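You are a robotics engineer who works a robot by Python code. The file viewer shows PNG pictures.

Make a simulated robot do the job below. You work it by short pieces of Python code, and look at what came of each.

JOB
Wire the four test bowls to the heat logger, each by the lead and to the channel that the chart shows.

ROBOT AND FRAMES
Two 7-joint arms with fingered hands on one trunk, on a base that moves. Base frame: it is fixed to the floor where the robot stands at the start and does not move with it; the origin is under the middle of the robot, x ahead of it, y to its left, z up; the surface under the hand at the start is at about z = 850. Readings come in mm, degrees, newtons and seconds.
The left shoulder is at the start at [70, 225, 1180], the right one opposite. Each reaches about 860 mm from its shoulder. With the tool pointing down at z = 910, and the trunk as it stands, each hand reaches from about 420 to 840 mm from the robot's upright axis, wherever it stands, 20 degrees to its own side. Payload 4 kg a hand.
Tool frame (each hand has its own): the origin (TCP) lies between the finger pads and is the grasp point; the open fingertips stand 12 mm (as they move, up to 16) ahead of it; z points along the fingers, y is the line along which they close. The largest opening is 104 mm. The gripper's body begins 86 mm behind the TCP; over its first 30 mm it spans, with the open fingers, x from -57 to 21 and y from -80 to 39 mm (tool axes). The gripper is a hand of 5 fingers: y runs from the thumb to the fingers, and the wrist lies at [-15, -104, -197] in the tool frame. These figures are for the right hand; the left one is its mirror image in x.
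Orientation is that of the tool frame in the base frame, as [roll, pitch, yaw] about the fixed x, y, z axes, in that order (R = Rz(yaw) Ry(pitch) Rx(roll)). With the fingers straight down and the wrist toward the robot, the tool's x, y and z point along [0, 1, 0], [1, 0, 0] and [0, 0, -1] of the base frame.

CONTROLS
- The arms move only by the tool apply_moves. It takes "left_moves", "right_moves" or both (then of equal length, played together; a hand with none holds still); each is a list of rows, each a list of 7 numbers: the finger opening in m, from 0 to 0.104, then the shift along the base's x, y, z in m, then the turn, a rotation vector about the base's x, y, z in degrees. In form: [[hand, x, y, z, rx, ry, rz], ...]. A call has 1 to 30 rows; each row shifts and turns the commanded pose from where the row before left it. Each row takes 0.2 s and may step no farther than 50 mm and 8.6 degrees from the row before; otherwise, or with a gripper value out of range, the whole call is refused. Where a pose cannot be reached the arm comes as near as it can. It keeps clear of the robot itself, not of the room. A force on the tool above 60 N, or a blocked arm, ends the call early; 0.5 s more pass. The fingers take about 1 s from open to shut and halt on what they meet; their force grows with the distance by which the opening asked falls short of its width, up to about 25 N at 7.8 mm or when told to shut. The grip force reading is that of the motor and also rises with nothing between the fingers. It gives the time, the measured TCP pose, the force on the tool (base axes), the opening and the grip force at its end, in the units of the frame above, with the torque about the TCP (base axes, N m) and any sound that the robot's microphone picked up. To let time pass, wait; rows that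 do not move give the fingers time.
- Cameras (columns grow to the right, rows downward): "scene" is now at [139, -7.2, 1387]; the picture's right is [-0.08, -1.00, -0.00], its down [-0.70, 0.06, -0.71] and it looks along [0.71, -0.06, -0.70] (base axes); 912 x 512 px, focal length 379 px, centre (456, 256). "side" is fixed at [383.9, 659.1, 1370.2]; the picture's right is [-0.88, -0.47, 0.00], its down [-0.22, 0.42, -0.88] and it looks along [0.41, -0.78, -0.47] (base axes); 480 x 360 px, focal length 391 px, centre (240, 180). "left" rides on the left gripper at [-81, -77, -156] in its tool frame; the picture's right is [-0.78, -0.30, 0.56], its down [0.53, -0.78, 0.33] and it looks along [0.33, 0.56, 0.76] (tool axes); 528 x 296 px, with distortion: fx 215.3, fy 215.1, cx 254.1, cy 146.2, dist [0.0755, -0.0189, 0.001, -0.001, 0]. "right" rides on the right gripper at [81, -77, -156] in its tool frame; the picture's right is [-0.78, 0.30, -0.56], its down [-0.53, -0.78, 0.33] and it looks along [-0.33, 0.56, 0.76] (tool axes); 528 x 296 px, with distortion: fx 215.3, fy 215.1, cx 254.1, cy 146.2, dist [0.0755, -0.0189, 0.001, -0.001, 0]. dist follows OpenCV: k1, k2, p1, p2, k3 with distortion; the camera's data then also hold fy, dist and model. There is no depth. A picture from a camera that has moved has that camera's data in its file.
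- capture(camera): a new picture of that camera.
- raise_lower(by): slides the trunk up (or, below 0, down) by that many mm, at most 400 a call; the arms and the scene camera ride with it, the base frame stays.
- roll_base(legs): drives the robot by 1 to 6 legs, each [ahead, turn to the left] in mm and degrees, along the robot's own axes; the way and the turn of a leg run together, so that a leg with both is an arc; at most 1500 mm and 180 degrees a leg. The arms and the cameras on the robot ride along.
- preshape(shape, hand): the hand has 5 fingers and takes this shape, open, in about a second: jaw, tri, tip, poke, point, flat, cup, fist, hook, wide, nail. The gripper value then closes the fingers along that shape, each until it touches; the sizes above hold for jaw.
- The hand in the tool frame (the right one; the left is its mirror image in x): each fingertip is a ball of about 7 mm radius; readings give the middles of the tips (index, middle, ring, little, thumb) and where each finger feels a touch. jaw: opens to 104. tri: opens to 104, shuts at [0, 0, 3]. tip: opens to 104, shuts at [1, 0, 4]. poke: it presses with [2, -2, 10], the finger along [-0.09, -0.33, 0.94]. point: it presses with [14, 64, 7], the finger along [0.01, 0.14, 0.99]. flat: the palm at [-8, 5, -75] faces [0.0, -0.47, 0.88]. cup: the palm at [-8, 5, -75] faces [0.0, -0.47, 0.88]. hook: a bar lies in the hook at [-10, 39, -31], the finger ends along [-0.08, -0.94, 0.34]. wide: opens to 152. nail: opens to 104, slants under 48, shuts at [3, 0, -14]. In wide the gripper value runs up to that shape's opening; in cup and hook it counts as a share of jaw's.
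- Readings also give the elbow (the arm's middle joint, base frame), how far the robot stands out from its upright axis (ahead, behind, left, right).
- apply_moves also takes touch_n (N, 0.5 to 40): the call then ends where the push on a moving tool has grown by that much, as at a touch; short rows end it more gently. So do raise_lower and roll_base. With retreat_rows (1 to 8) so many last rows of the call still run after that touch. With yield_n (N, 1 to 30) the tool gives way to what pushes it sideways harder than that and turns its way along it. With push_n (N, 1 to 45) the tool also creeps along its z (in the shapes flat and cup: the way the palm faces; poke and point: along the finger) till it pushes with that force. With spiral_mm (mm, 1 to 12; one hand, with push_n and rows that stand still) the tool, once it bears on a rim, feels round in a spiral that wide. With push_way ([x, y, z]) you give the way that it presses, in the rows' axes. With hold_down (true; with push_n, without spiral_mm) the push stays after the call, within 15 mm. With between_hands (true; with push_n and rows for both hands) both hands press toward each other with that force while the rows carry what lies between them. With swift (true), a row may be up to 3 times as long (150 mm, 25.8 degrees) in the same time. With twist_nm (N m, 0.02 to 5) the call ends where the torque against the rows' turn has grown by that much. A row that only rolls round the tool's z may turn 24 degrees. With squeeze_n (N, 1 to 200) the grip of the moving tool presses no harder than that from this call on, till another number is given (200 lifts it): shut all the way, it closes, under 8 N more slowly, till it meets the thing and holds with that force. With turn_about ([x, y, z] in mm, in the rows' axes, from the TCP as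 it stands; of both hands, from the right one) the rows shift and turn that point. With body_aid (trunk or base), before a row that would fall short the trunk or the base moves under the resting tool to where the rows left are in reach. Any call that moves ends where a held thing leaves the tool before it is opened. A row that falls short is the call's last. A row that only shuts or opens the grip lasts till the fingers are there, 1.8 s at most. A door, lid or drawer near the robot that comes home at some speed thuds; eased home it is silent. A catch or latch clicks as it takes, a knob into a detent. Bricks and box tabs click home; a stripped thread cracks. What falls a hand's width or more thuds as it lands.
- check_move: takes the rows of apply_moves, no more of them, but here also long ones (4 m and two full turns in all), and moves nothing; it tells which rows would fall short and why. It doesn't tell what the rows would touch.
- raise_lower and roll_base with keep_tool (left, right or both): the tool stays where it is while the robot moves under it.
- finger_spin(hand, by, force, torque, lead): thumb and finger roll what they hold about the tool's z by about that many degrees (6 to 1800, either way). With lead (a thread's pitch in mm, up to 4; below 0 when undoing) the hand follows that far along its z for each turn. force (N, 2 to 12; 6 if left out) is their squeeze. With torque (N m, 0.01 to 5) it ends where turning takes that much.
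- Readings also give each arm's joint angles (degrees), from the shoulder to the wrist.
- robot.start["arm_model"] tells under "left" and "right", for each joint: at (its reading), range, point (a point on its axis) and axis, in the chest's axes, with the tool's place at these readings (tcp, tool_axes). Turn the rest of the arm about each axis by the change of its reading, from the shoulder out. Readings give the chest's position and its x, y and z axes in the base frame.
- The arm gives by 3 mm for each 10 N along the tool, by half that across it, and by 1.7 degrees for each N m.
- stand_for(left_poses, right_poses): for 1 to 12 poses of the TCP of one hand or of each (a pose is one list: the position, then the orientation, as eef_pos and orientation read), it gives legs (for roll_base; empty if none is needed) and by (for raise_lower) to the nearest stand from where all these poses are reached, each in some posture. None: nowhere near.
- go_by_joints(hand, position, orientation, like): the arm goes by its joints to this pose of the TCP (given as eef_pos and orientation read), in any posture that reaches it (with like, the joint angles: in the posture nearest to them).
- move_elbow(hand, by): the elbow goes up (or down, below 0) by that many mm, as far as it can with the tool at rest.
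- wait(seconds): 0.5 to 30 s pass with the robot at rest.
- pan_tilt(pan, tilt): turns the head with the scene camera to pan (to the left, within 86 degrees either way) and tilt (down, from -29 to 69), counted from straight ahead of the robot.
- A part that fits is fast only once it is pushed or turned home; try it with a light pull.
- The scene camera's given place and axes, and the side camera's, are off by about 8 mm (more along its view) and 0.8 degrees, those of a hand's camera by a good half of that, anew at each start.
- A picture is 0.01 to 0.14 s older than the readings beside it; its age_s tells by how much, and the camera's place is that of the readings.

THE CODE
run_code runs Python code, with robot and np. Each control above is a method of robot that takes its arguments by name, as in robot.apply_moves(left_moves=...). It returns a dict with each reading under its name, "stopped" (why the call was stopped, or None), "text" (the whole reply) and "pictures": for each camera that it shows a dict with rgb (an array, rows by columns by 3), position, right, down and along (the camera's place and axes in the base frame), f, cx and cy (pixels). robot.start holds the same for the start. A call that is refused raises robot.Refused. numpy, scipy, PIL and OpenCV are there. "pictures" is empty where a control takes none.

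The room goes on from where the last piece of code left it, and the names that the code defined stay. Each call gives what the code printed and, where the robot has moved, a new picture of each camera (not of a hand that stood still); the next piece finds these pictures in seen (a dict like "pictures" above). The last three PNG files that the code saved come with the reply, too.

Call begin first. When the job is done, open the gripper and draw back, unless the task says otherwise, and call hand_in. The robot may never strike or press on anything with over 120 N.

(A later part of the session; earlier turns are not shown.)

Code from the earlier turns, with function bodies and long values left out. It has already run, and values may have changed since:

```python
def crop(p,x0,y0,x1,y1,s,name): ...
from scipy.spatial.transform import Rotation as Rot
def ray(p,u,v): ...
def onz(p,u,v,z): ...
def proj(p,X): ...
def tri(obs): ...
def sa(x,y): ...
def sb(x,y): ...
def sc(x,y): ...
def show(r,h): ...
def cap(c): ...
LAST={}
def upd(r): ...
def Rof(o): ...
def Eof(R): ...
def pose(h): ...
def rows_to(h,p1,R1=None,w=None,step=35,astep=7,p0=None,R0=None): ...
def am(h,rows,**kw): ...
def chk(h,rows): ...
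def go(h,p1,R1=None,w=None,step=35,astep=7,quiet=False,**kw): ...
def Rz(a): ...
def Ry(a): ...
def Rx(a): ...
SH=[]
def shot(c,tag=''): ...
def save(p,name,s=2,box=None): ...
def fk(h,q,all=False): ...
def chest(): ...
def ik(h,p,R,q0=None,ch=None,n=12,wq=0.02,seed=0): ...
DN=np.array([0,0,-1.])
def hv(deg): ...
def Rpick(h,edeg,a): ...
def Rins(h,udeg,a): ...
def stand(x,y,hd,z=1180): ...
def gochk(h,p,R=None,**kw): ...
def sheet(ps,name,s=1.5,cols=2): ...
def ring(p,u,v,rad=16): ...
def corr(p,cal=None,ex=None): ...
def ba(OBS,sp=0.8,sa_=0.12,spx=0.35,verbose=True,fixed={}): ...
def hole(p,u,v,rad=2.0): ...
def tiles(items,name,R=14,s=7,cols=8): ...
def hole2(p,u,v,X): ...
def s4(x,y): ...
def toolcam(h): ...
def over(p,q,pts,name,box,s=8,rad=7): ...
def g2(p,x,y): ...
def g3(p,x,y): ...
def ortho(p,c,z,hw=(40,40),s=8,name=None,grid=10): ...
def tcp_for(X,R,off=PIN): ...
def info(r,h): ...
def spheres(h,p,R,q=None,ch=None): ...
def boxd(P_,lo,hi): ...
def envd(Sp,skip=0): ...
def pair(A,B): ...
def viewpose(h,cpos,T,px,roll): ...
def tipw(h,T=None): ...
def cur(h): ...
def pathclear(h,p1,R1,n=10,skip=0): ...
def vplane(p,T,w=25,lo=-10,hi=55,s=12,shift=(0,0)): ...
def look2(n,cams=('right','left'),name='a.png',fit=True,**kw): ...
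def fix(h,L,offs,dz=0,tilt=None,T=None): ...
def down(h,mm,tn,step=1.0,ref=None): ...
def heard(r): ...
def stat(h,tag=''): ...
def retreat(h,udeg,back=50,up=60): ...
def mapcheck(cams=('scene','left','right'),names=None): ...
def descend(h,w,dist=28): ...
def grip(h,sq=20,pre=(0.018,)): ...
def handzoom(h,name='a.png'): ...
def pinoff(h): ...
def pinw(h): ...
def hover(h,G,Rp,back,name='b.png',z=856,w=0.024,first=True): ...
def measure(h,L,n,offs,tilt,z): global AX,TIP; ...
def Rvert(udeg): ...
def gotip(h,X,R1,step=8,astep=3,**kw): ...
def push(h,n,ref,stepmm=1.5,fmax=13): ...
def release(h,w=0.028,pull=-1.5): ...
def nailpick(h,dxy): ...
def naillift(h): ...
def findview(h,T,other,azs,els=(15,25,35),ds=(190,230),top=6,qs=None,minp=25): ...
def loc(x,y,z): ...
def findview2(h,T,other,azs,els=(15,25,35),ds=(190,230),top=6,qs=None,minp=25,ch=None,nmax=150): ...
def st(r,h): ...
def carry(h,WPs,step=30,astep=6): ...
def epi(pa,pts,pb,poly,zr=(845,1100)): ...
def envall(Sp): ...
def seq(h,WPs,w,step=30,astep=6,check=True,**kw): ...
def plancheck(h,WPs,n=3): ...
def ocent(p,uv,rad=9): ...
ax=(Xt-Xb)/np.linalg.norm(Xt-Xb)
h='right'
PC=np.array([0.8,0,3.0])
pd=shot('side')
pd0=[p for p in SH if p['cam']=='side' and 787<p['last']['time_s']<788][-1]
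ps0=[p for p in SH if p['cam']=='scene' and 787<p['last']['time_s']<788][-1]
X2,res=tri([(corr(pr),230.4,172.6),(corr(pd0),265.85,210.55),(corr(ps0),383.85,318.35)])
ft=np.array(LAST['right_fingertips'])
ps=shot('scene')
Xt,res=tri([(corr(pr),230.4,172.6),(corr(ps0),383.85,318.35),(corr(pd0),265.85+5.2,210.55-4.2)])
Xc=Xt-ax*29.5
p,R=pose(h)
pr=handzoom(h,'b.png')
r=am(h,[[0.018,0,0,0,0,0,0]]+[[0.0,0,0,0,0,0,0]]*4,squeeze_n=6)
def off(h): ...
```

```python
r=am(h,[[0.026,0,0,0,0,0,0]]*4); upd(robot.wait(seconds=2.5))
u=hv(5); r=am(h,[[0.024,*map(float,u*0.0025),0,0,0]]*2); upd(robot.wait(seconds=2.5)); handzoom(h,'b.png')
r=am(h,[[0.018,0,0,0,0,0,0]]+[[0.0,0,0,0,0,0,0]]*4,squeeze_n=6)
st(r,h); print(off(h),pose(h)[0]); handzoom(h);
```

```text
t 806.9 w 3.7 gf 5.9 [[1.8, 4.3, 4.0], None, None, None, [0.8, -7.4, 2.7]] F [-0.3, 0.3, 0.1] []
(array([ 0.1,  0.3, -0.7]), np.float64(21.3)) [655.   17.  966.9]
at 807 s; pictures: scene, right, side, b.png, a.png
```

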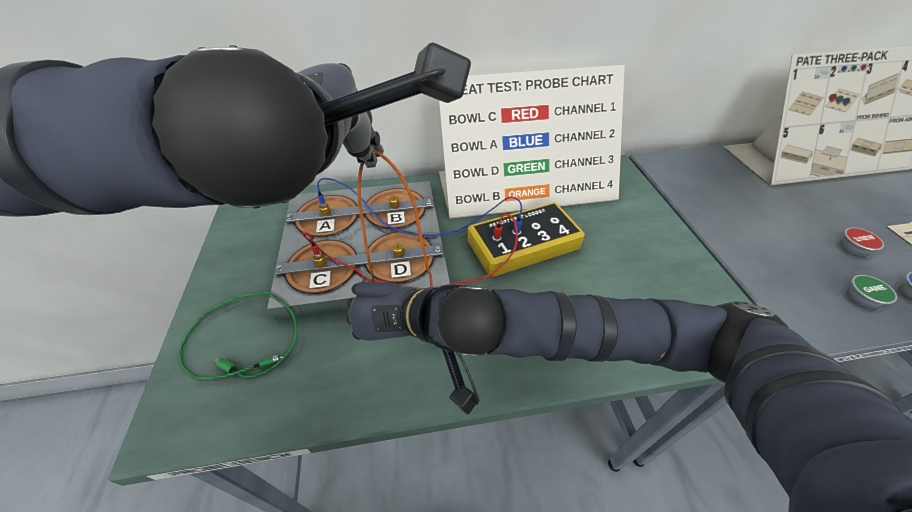

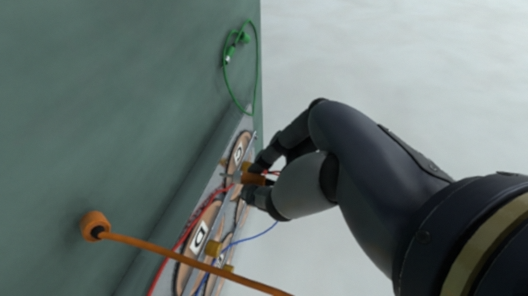

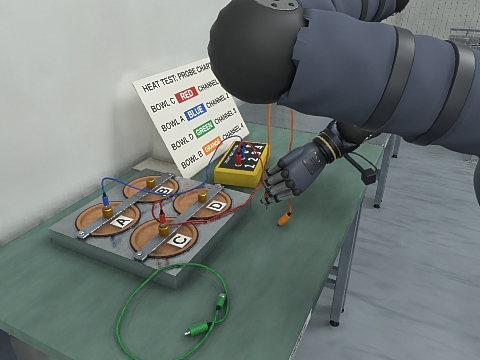

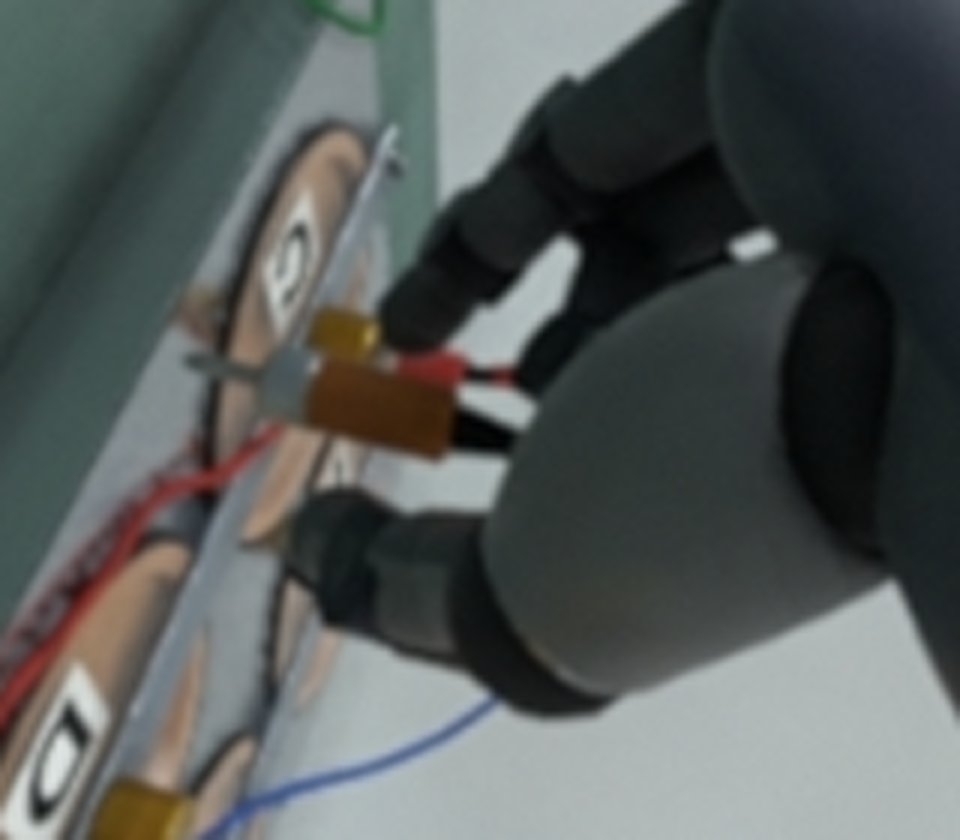

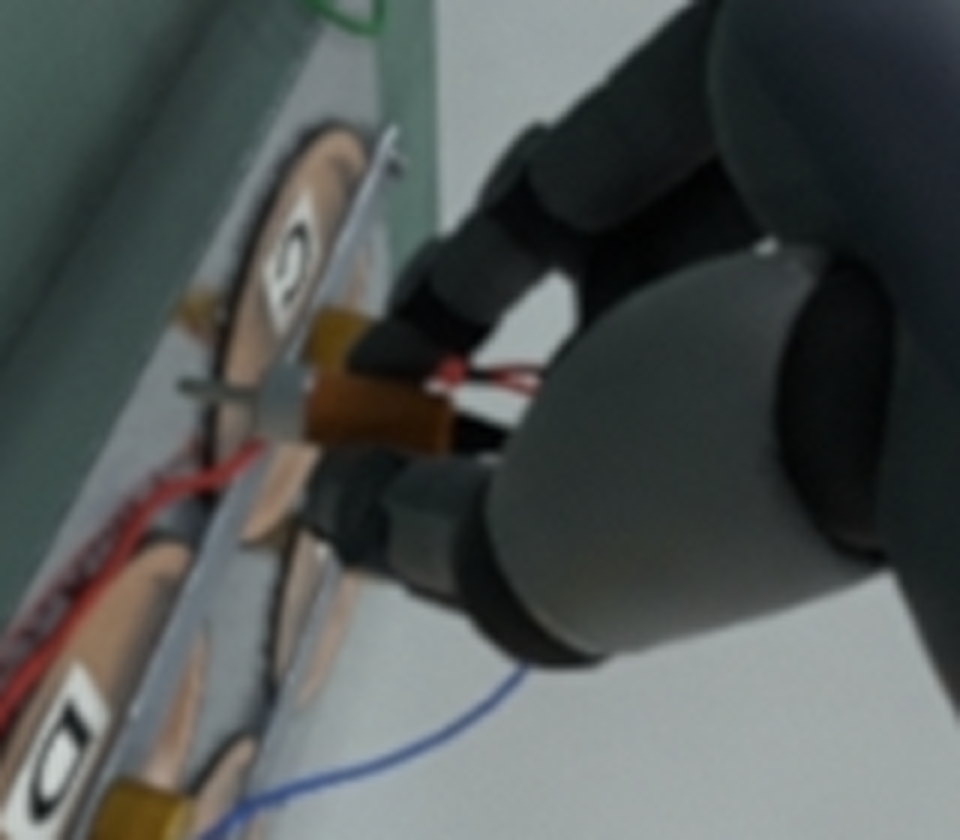

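```python
r=am(h,[[0.0,0,0,0,0,0,0]]*4,squeeze_n=12); st(r,h); print(off(h))
r=am(h,[[0.0,0,0,0,0,0,0]]*4,squeeze_n=18); st(r,h); print(off(h))
for i in range(4):
    r=upd(robot.wait(seconds=1.2)); st(r,h)
print(off(h)); handzoom(h);
```

```text
t 807.9 w 3.4 gf 11.9 [[7.6, 1.0, 2.7], None, None, None, [0.9, -7.6, 1.1]] F [0.8, -0.8, 0.8] []
(array([ 0.4, -0.2, -1.3]), np.float64(20.5))
t 809.3 w 0.1 gf 7.8 [] F [-0.5, 0.9, -0.7] []
None
t 810.6 w 0.1 gf 8.4 [] F [0.3, 0.0, -0.4] []
t 811.8 w 0.1 gf 8.0 [] F [-0.7, -0.1, -0.1] []
t 813.0 w 0.1 gf 8.3 [] F [-0.6, -0.2, 0.0] []
t 814.2 w 0.1 gf 7.8 [] F [0.5, 0.0, -0.3] []
None
at 814 s; pictures: scene, right, side, a.png
```

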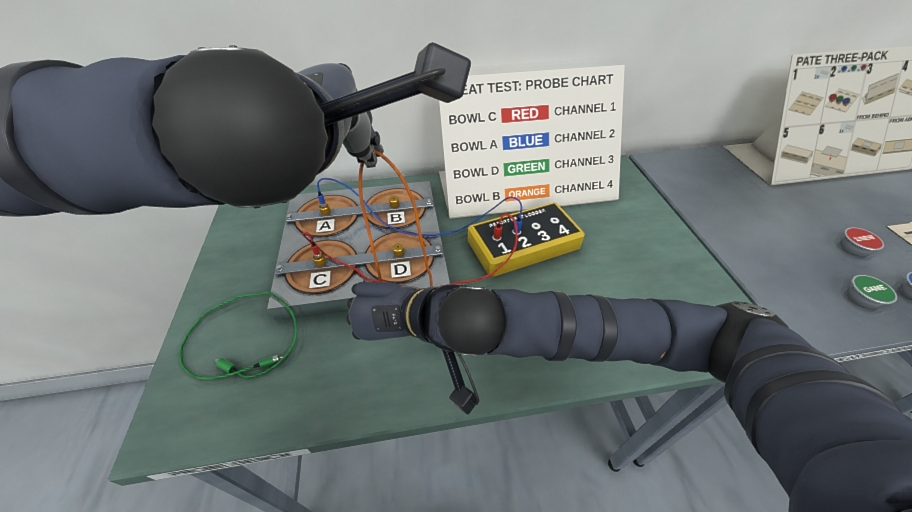

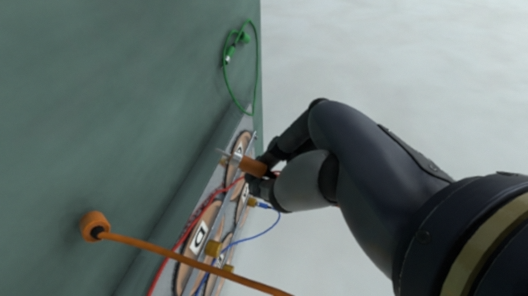

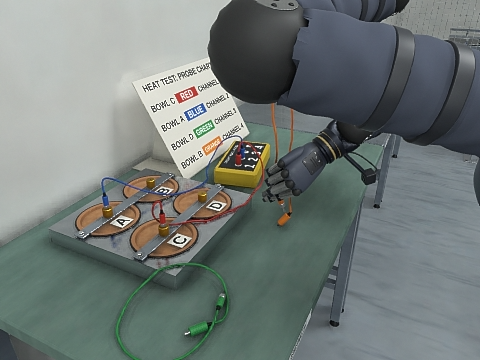

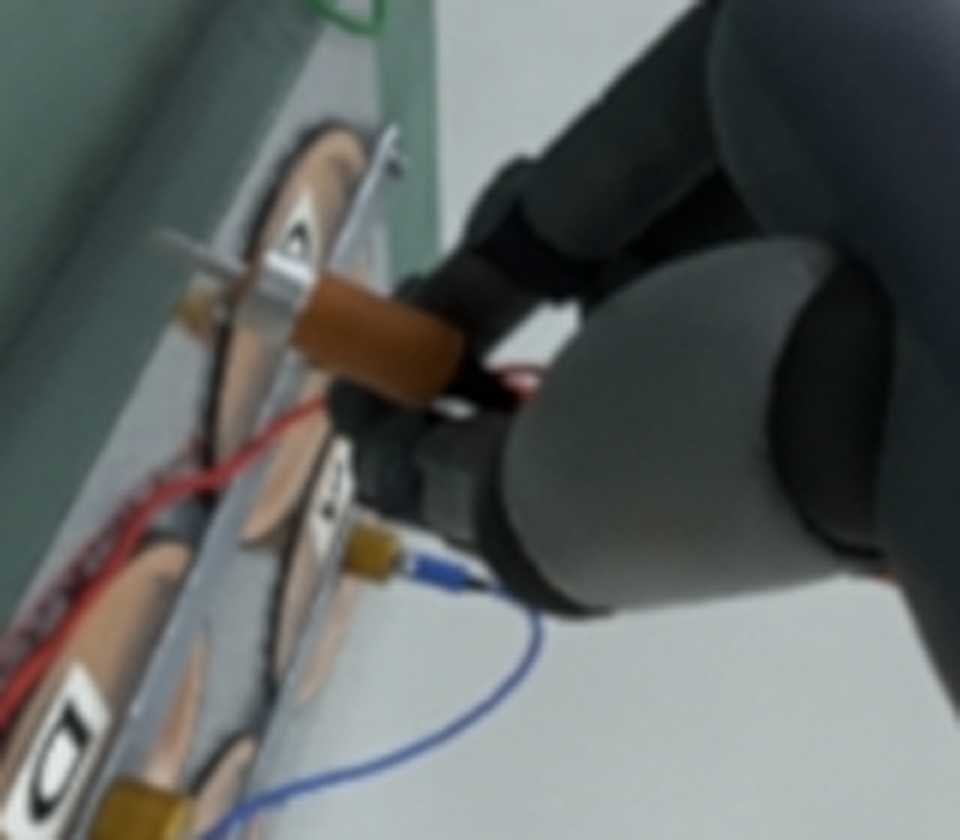

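```python
r=am(h,[[0.028,0,0,0,0,0,0]]*4,squeeze_n=6); upd(robot.wait(seconds=2.5))
r=am(h,[[0.024,*map(float,-u*0.0023),0,0,0]]); upd(robot.wait(seconds=2.5)); pr=handzoom(h,'b.png'); print(pose(h)[0])
for tt,nm in((313.4,'a.png'),(101.7,'c.png')):
    q=[p for p in SH if p['cam']=='right' and abs(p['last']['time_s']-tt)<0.05]
    if q: save(q[0],nm,6,(190,110,350,250))
```

```text
[654.4  15.9 966.5]
at 822 s; pictures: scene, right, side, b.png, a.png, c.png
```

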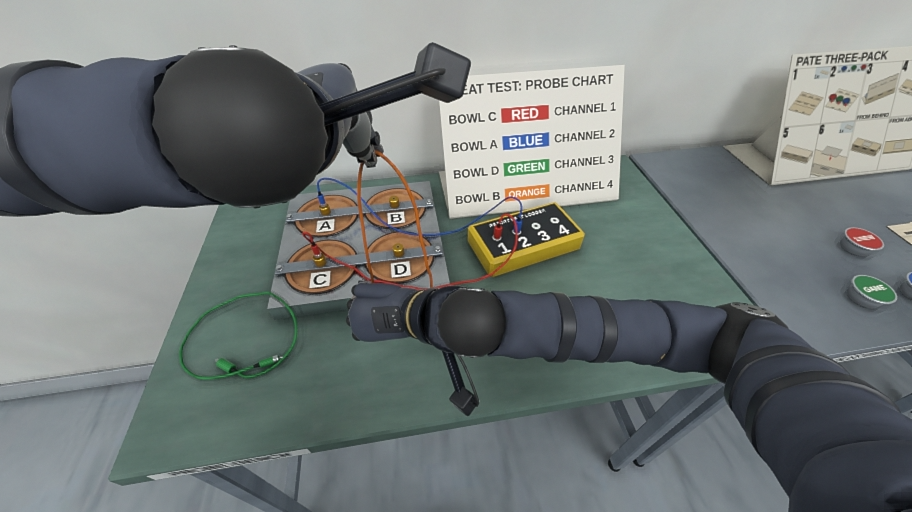

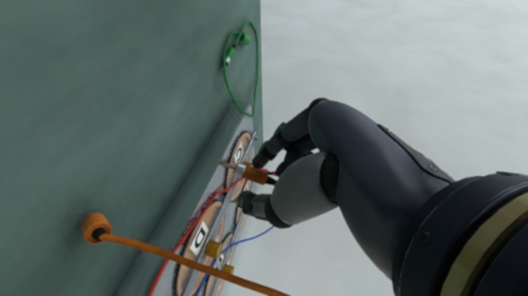

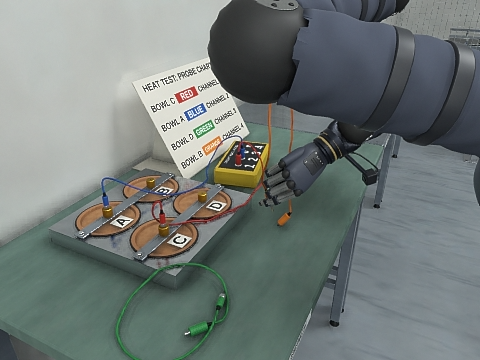

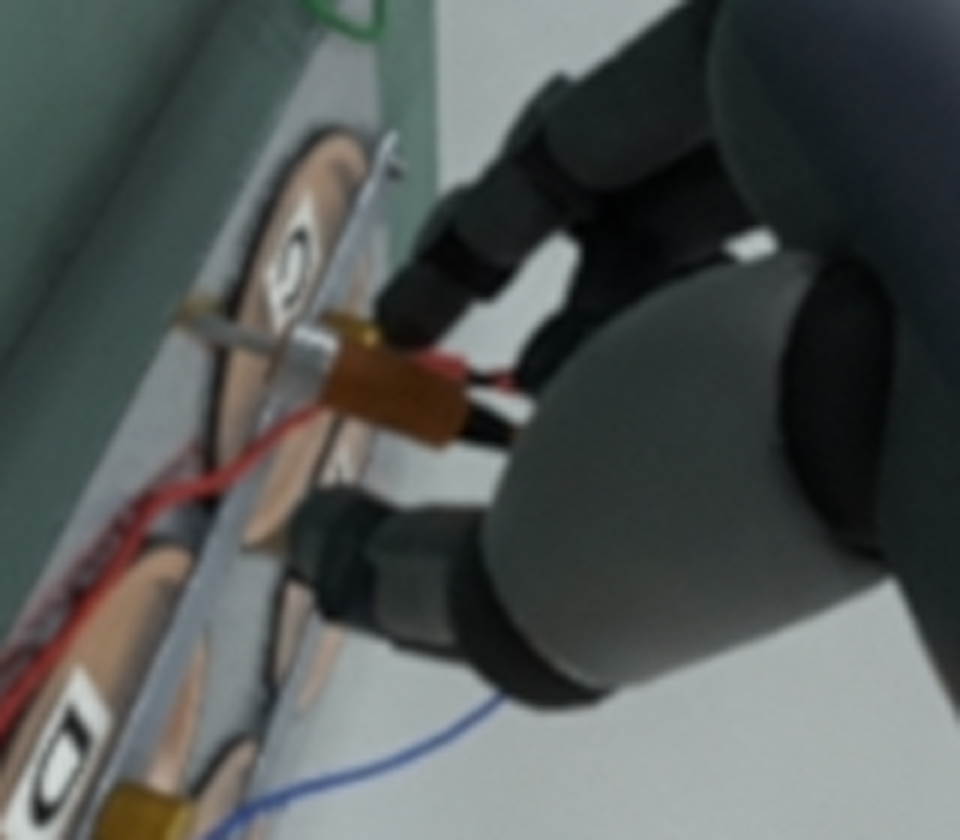

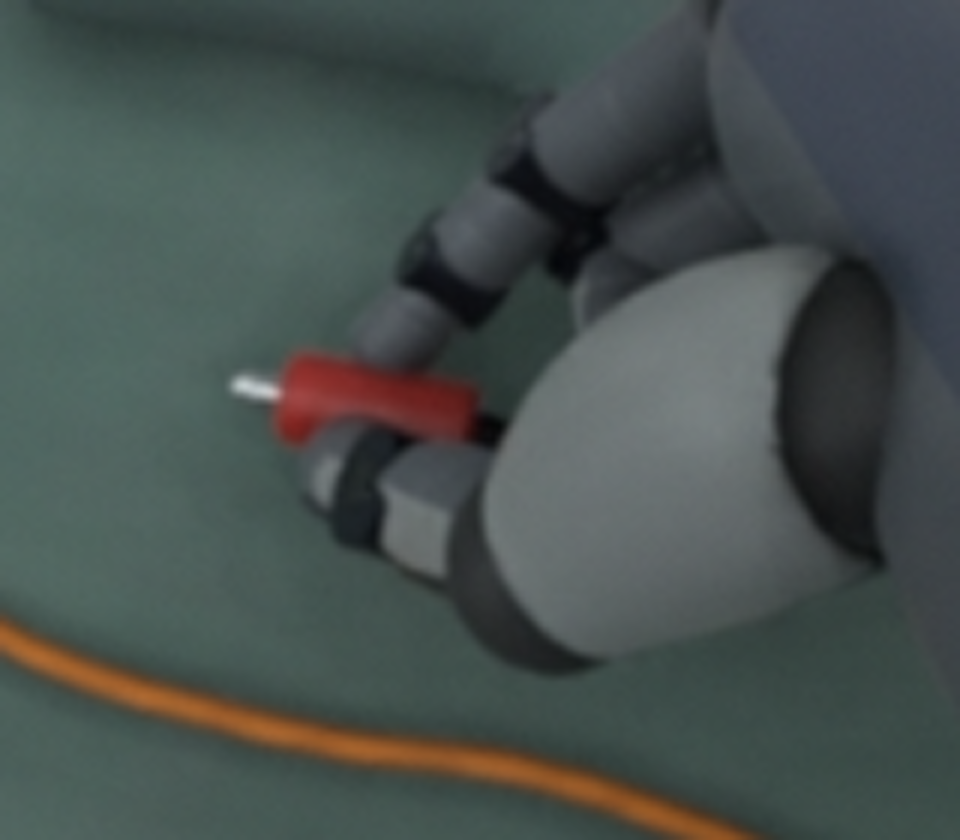

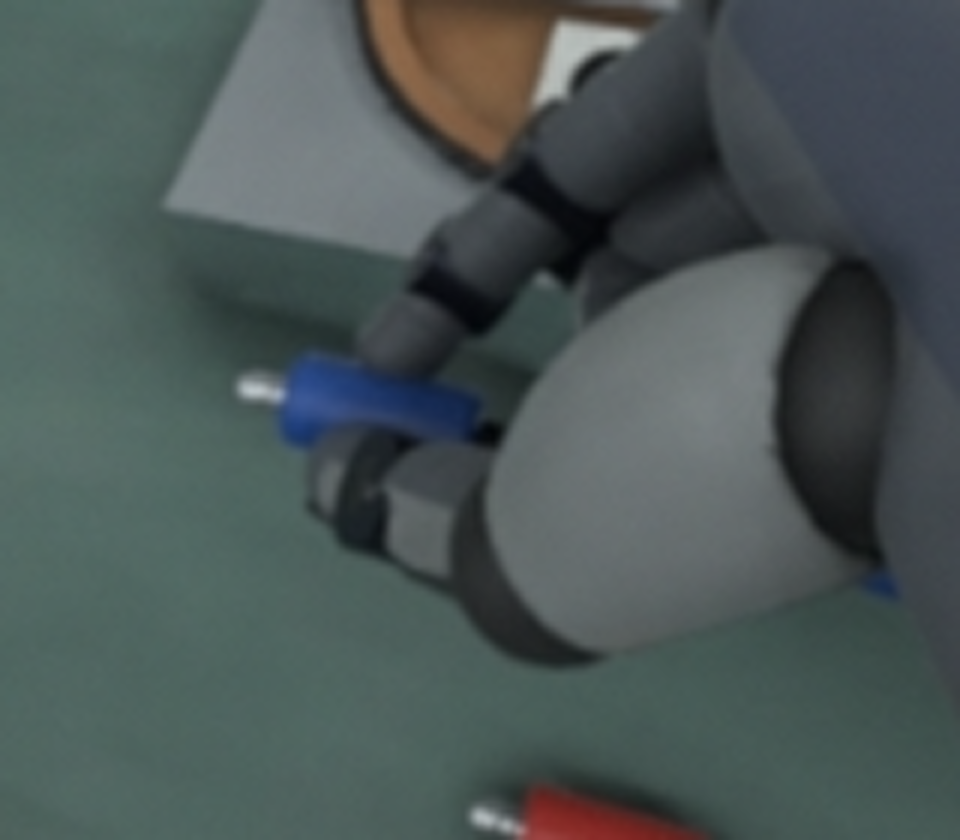

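```python
p,R=pose(h); r=go(h,p-u*75+[0,0,0],Rins('right',5,30),w=0.034,step=8)
upd(robot.preshape(shape='tri',hand='right')); am(h,[[0.03,0,0,0,0,0,0]]*5)
p,R=pose(h); r=go(h,p+[0,-25,25],R,step=10); upd(robot.wait(seconds=2))
pr=shot('right'); ps=shot('scene'); pd=shot('side')
def crop(p,X,name,r=28,s=10):
    uv=proj(corr(p),np.array(X,float))[0]; x0,y0=int(uv[0]-r),int(uv[1]-r); save(p,name,s,(x0,y0,x0+2*r,y0+2*r)); return lambda x,y:(corr(p),max(x0,0)+(x+.5)/s-.5,max(y0,0)+(y+.5)/s-.5)
fa=crop(pr,Xc,'a.png',40,8); fb=crop(ps,Xc,'b.png'); fc=crop(pd,Xc,'c.png'); print(LAST['right_fingertips'])
```

```text
right at [577.4   9.4 965.7] err 2.4 mm 0.3 deg F [-0.1, -0.5, 0.0] w 29.4 J [38.2, 31.9, -80.0, 134.4, -5.8, -59.3, -16.0]
right at [577.4 -15.7 991.7] err 0.8 mm 0.6 deg F [0.2, 0.9, 0.2] w 29.5 J [40.4, 36.6, -77.9, 139.6, -1.6, -60.1, -16.6]
[[9.1, 21.2, 4.5], [-9.7, 21.6, 3.6], [-23.8, -6.9, -56.2], [-35.7, -7.6, -62.3], [-0.1, -22.7, 3.1]]
at 835 s; pictures: scene, right, side, a.png, b.png, c.png
```

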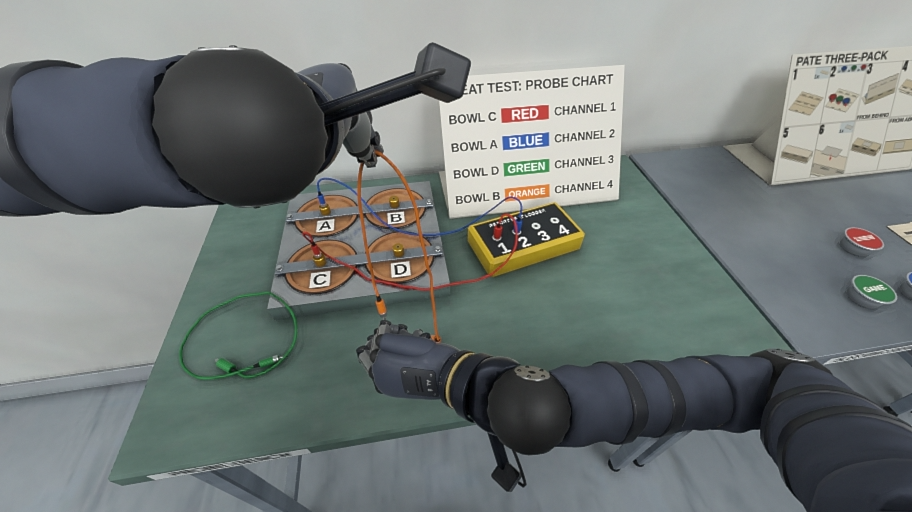

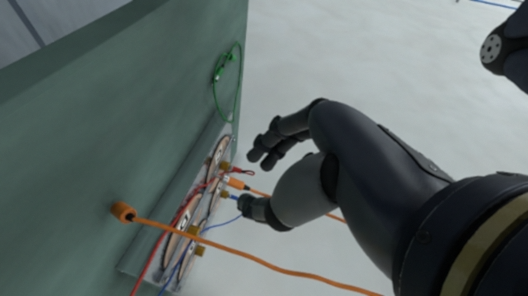

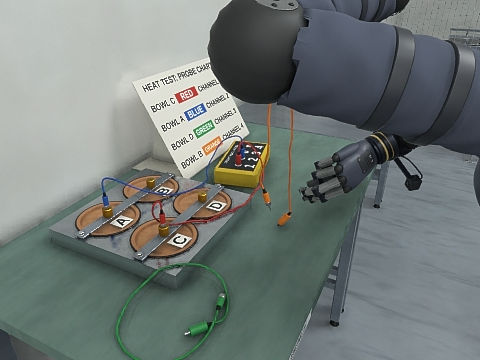

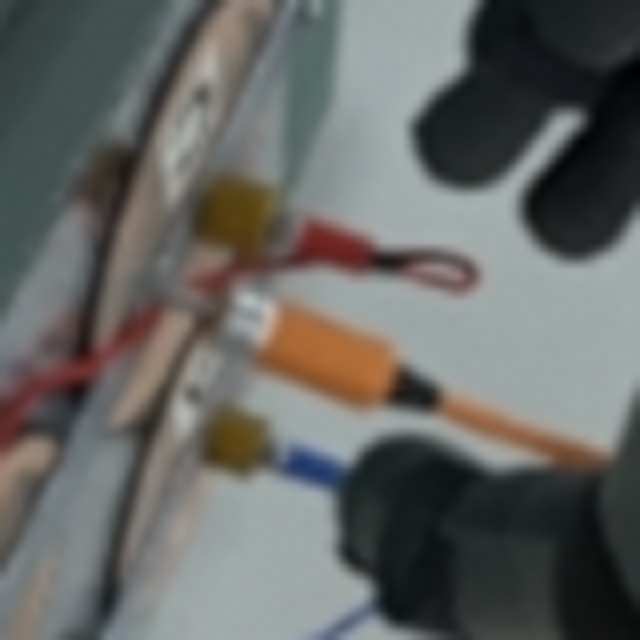

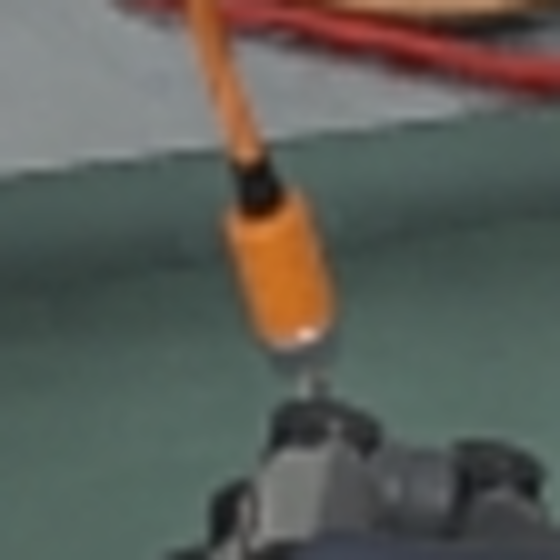

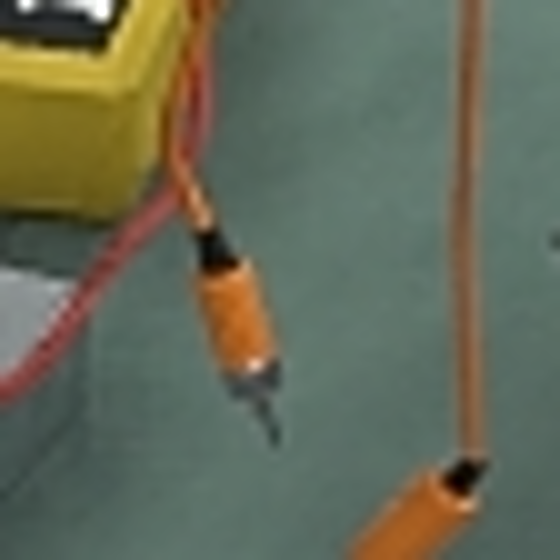

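```python
def sd(o,d=(4.2,-3.4)): return (o[0],o[1]+d[0],o[2]+d[1])
Xb,r1=tri([fa(440,400),fb(249,166),sd(fc(207,232))]); Xm,r2=tri([fa(330,355),fb(279,272),sd(fc(238,318))]); Xt,r3=tri([fa(160,283),sd(fc(277,446))])
print(Xb,r1,Xm,r2,Xt,r3, tri([fa(330,355),fb(279,272)]))
ax=(Xm-Xb)/np.linalg.norm(Xm-Xb); ax2=(Xt-Xb)/np.linalg.norm(Xt-Xb); print(ax,ax2,np.linalg.norm(Xm-Xb),np.linalg.norm(Xt-Xb))
ax=(ax+ax2); ax/=np.linalg.norm(ax); Xc=Xm+ax*3.5
a=30; AX=np.array([np.cos(np.radians(a)),0,np.sin(np.radians(a))]); rv=np.cross(DN,ax); rv*=np.arcsin(np.linalg.norm(rv))/np.linalg.norm(rv)
Rg=Rot.from_rotvec(rv).as_matrix()@Rins('right',5,a); PC=np.array([2.3,-0.7,-2.5]); nn=Rg@np.array([-AX[2],0,AX[0]])
WPs=[(Xc-Rg@PC-nn*40,Rg),(Xc-Rg@PC,Rg)]; plancheck(h,WPs)
r=seq(h,WPs,0.028,step=8,astep=3); upd(robot.wait(seconds=1)); handzoom(h); p,R=pose(h); print(R.T@(Xc-p))
```

```text
[661.25  17.59 983.54] [2.0, 1.8, 1.3] [654.62  15.8  964.58] [2.3, 1.9, 1.7] [645.24  12.33 935.4 ] [2.2, 2.2] (array([656.46,  16.26, 964.52]), [1.8, 1.8])
[-0.33 -0.09 -0.94] [-0.31 -0.1  -0.94] 20.16724775672926 51.003231273945545
[619.  14. 974.] margin 8 [ 55.  28. -76. 125.  32. -64. -18.] pair 105 {}
[657.  16. 961.] margin 22 [ 54.  27. -73. 117.  35. -60. -25.] pair 91 {}
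right at [656.5  18.9 960.7] err 2.5 0.1 J [55.6, 27.1, -74.7, 116.9, 34.8, -58.8, -22.9]
[ 2.06 -2.97 -2.68]
at 839 s; pictures: scene, right, side, a.png
```

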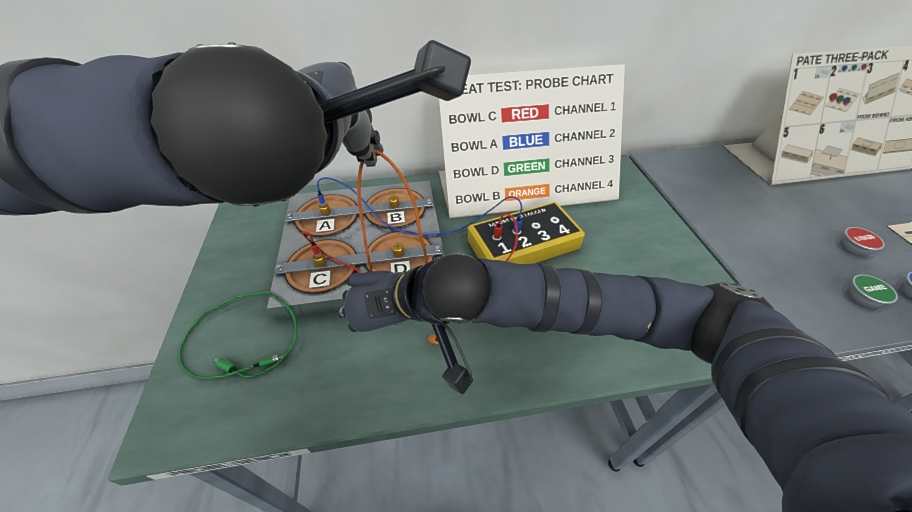

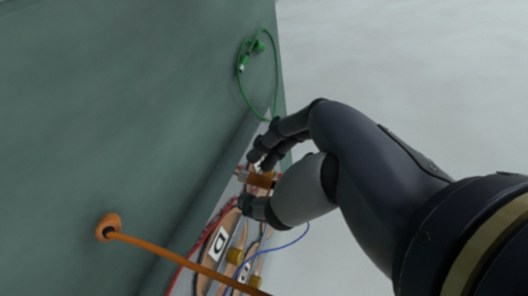

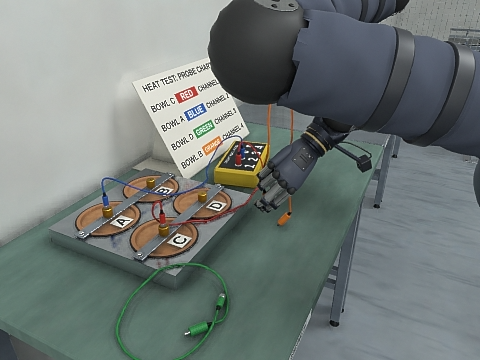

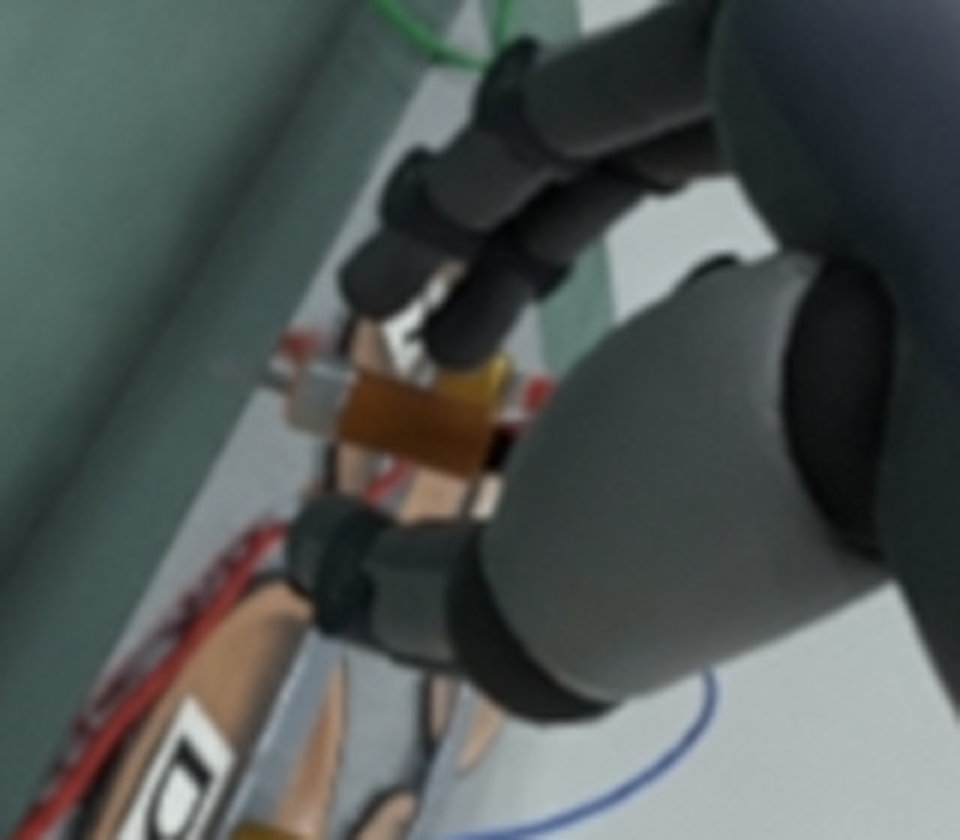

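```python
r=am(h,[[0.018,0,0,0,0,0,0]]+[[0.0,0,0,0,0,0,0]]*4,squeeze_n=6)
st(r,h); print(r['right_fingertips']); handzoom(h);
```

```text
t 842.2 w 0.0 gf 1.4 [[8.2, 4.3, -11.1], None, None, None, [-0.6, -5.8, -3.9]] F [-0.6, -0.5, -0.5] []
[[8.7, 5.0, 5.7], [-9.0, 0.7, 5.4], [-25.1, -7.5, -54.8], [-36.0, -7.3, -61.7], [0.2, -9.1, 3.9]]
at 843 s; pictures: scene, right, side, a.png
```

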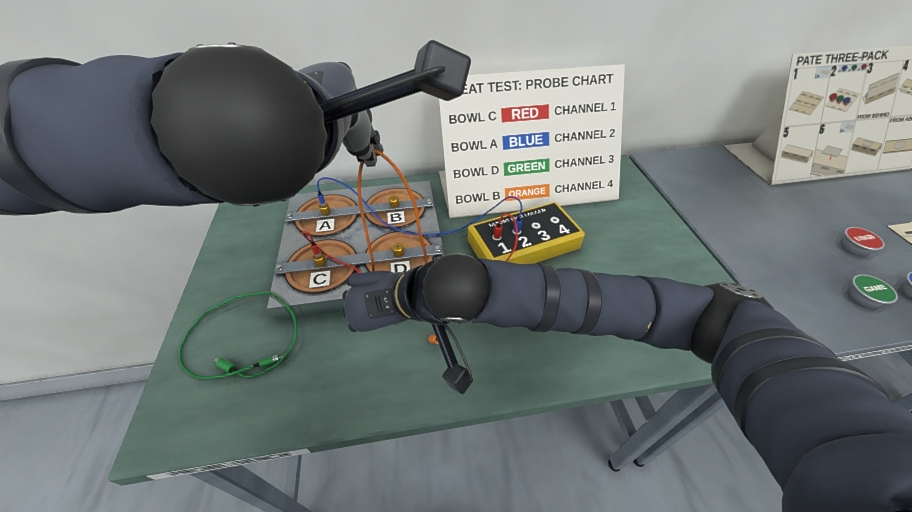

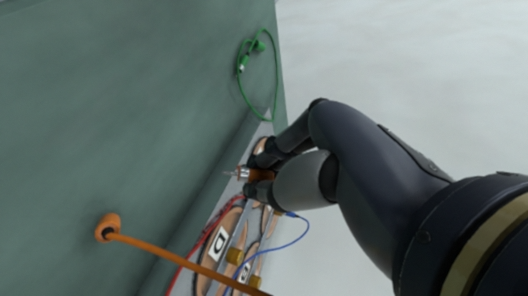

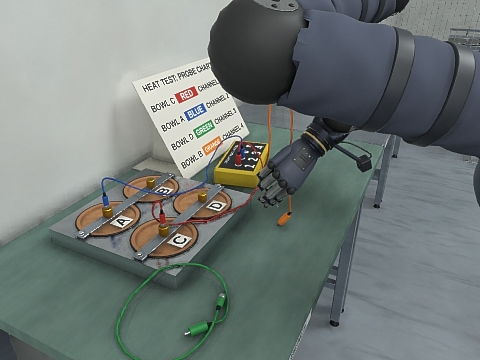

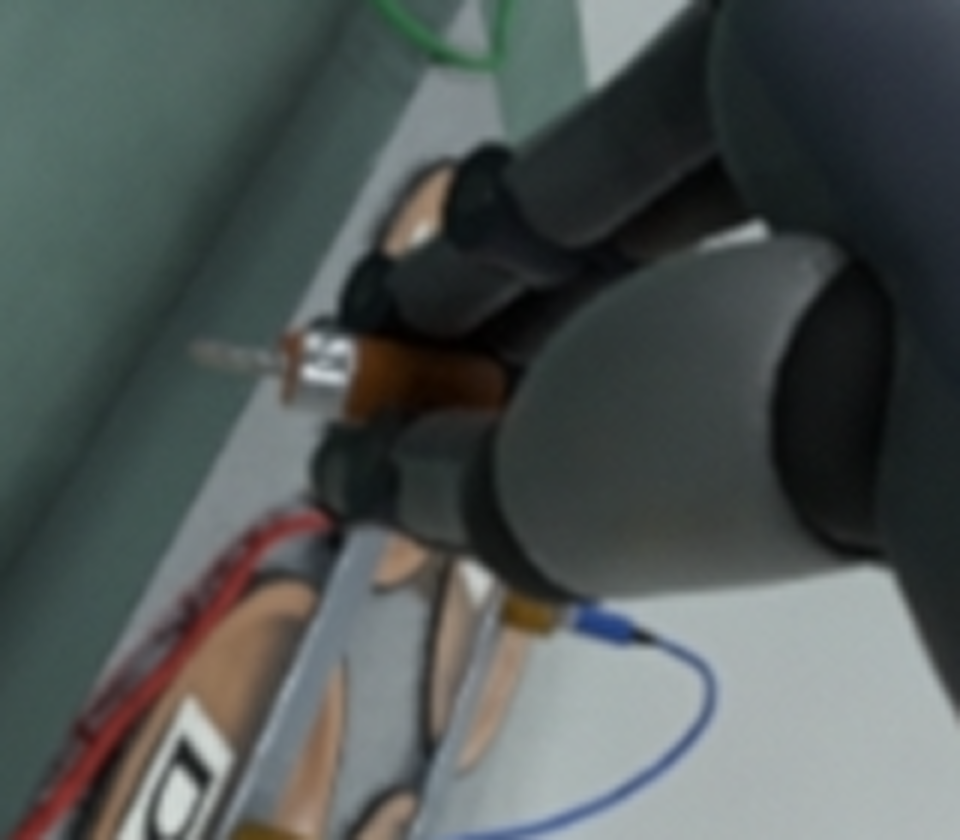

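```python
r=am(h,[[0.02,0,0,0,0,0,0],[0.034,0,0,0,0,0,0],[0.034,0,0,0,0,0,0],[0.034,0,0,0,0,0,0]]); upd(robot.wait(seconds=1))
p,R=pose(h); r=seq(h,[(p-nn*40,R),([580,-5,985],Rins('right',5,35))],0.034,step=8,astep=3)
upd(robot.preshape(shape='nail',hand='right')); am(h,[[0.028,0,0,0,0,0,0]]*5); upd(robot.wait(seconds=2))
pr=shot('right'); ps=shot('scene'); pd=shot('side')
fa=crop(pr,Xc,'a.png',40,8); fb=crop(ps,Xc,'b.png'); fc=crop(pd,Xc,'c.png'); print(LAST['right_fingertips'])
```

```text
right at [579.9  -8.  985.5] err 3.0 0.3 J [44.1, 34.5, -77.7, 137.7, 6.5, -62.4, -15.5]
[[2.3, 22.1, -14.8], [-8.3, -3.7, -48.6], [-24.7, -7.3, -55.7], [-36.0, -7.3, -60.4], [1.7, -21.9, -14.8]]
at 859 s; pictures: scene, right, side, a.png, b.png, c.png
```

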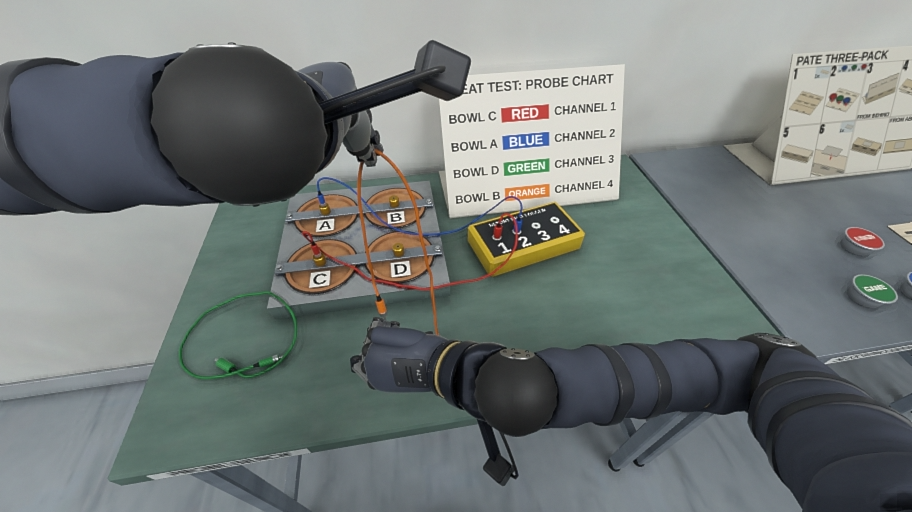

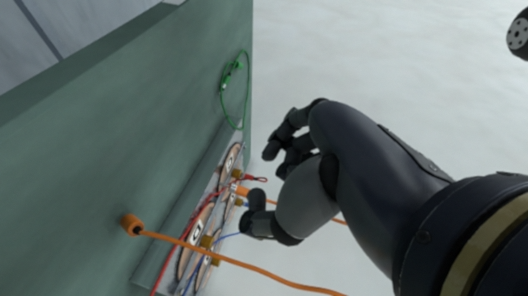

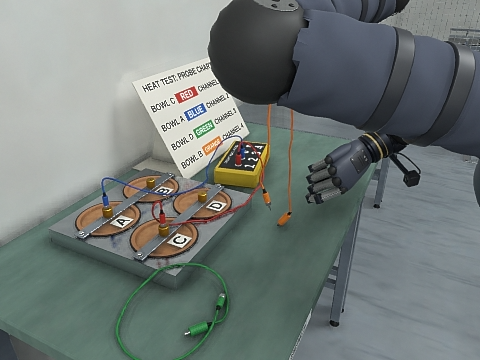

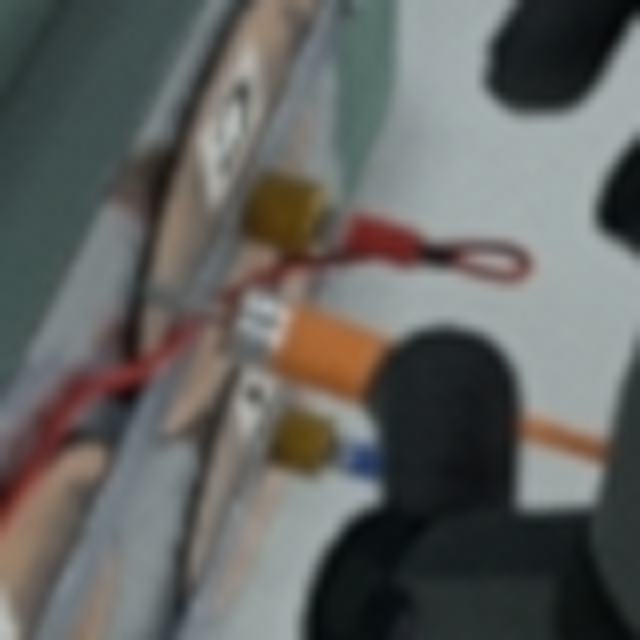

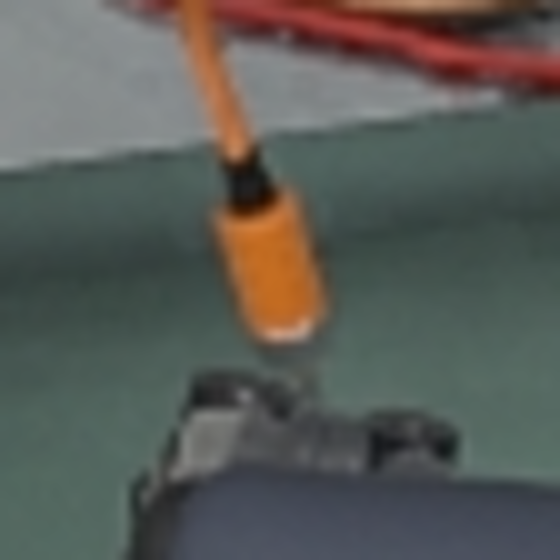

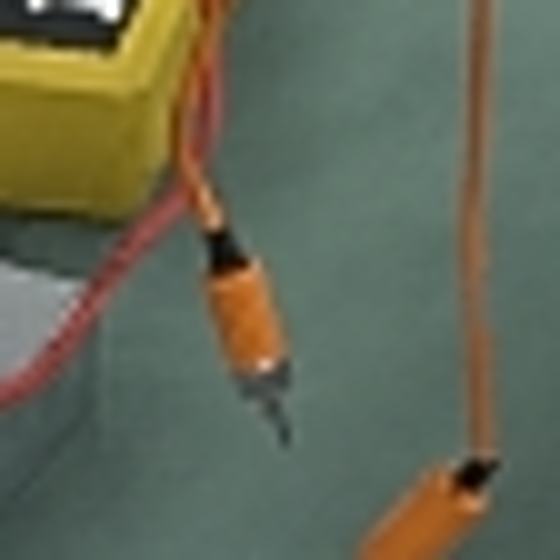

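```python
print(tri([fa(283,340),fb(285,318)]),tri([fa(150,292),sd(fc(287,447),(2.5,-2))]))
Xc=np.array([656.8,16.2,960.5]); PC=np.array([3,-1.5,-13.3])
WPs=[(Xc-Rg@PC-nn*40,Rg),(Xc-Rg@PC-nn*3,Rg)]
r=seq(h,WPs,0.024,step=8,astep=3); upd(robot.wait(seconds=0.6))
r=go(h,Xc-Rg@PC,Rg,w=0.024,step=2); upd(robot.wait(seconds=1)); handzoom(h,'b.png'); p,R=pose(h); print(R.T@(Xc-p))
r=am(h,[[0.018,0,0,0,0,0,0]]+[[0.0,0,0,0,0,0,0]]*4,squeeze_n=5)
st(r,h); print(off(h)); handzoom(h);
```

```text
(array([654.36,  14.64, 954.22]), [2.4, 2.4]) (array([649.11,  12.37, 931.08]), [2.7, 2.7])
right at [665.5  20.1 952.8] err 2.3 0.3 J [55.2, 26.7, -75.0, 114.8, 34.6, -57.0, -23.8]
right at [667.2  17.9 952.5] err 0.6 mm 0.4 deg F [0.8, -0.3, 0.7] w 23.8 J [55.7, 26.8, -75.0, 114.3, 35.9, -57.1, -24.4]
[  2.55  -1.08 -12.74]
t 867.0 w 5.3 gf 5.4 [[0.6, 3.9, -8.6], None, None, None, [-0.5, -7.8, -8.2]] F [-0.1, -0.6, 0.4] []
(array([-3.3,  0.1,  5.7]), np.float64(21.1))
at 867 s; pictures: scene, right, side, b.png, a.png
```

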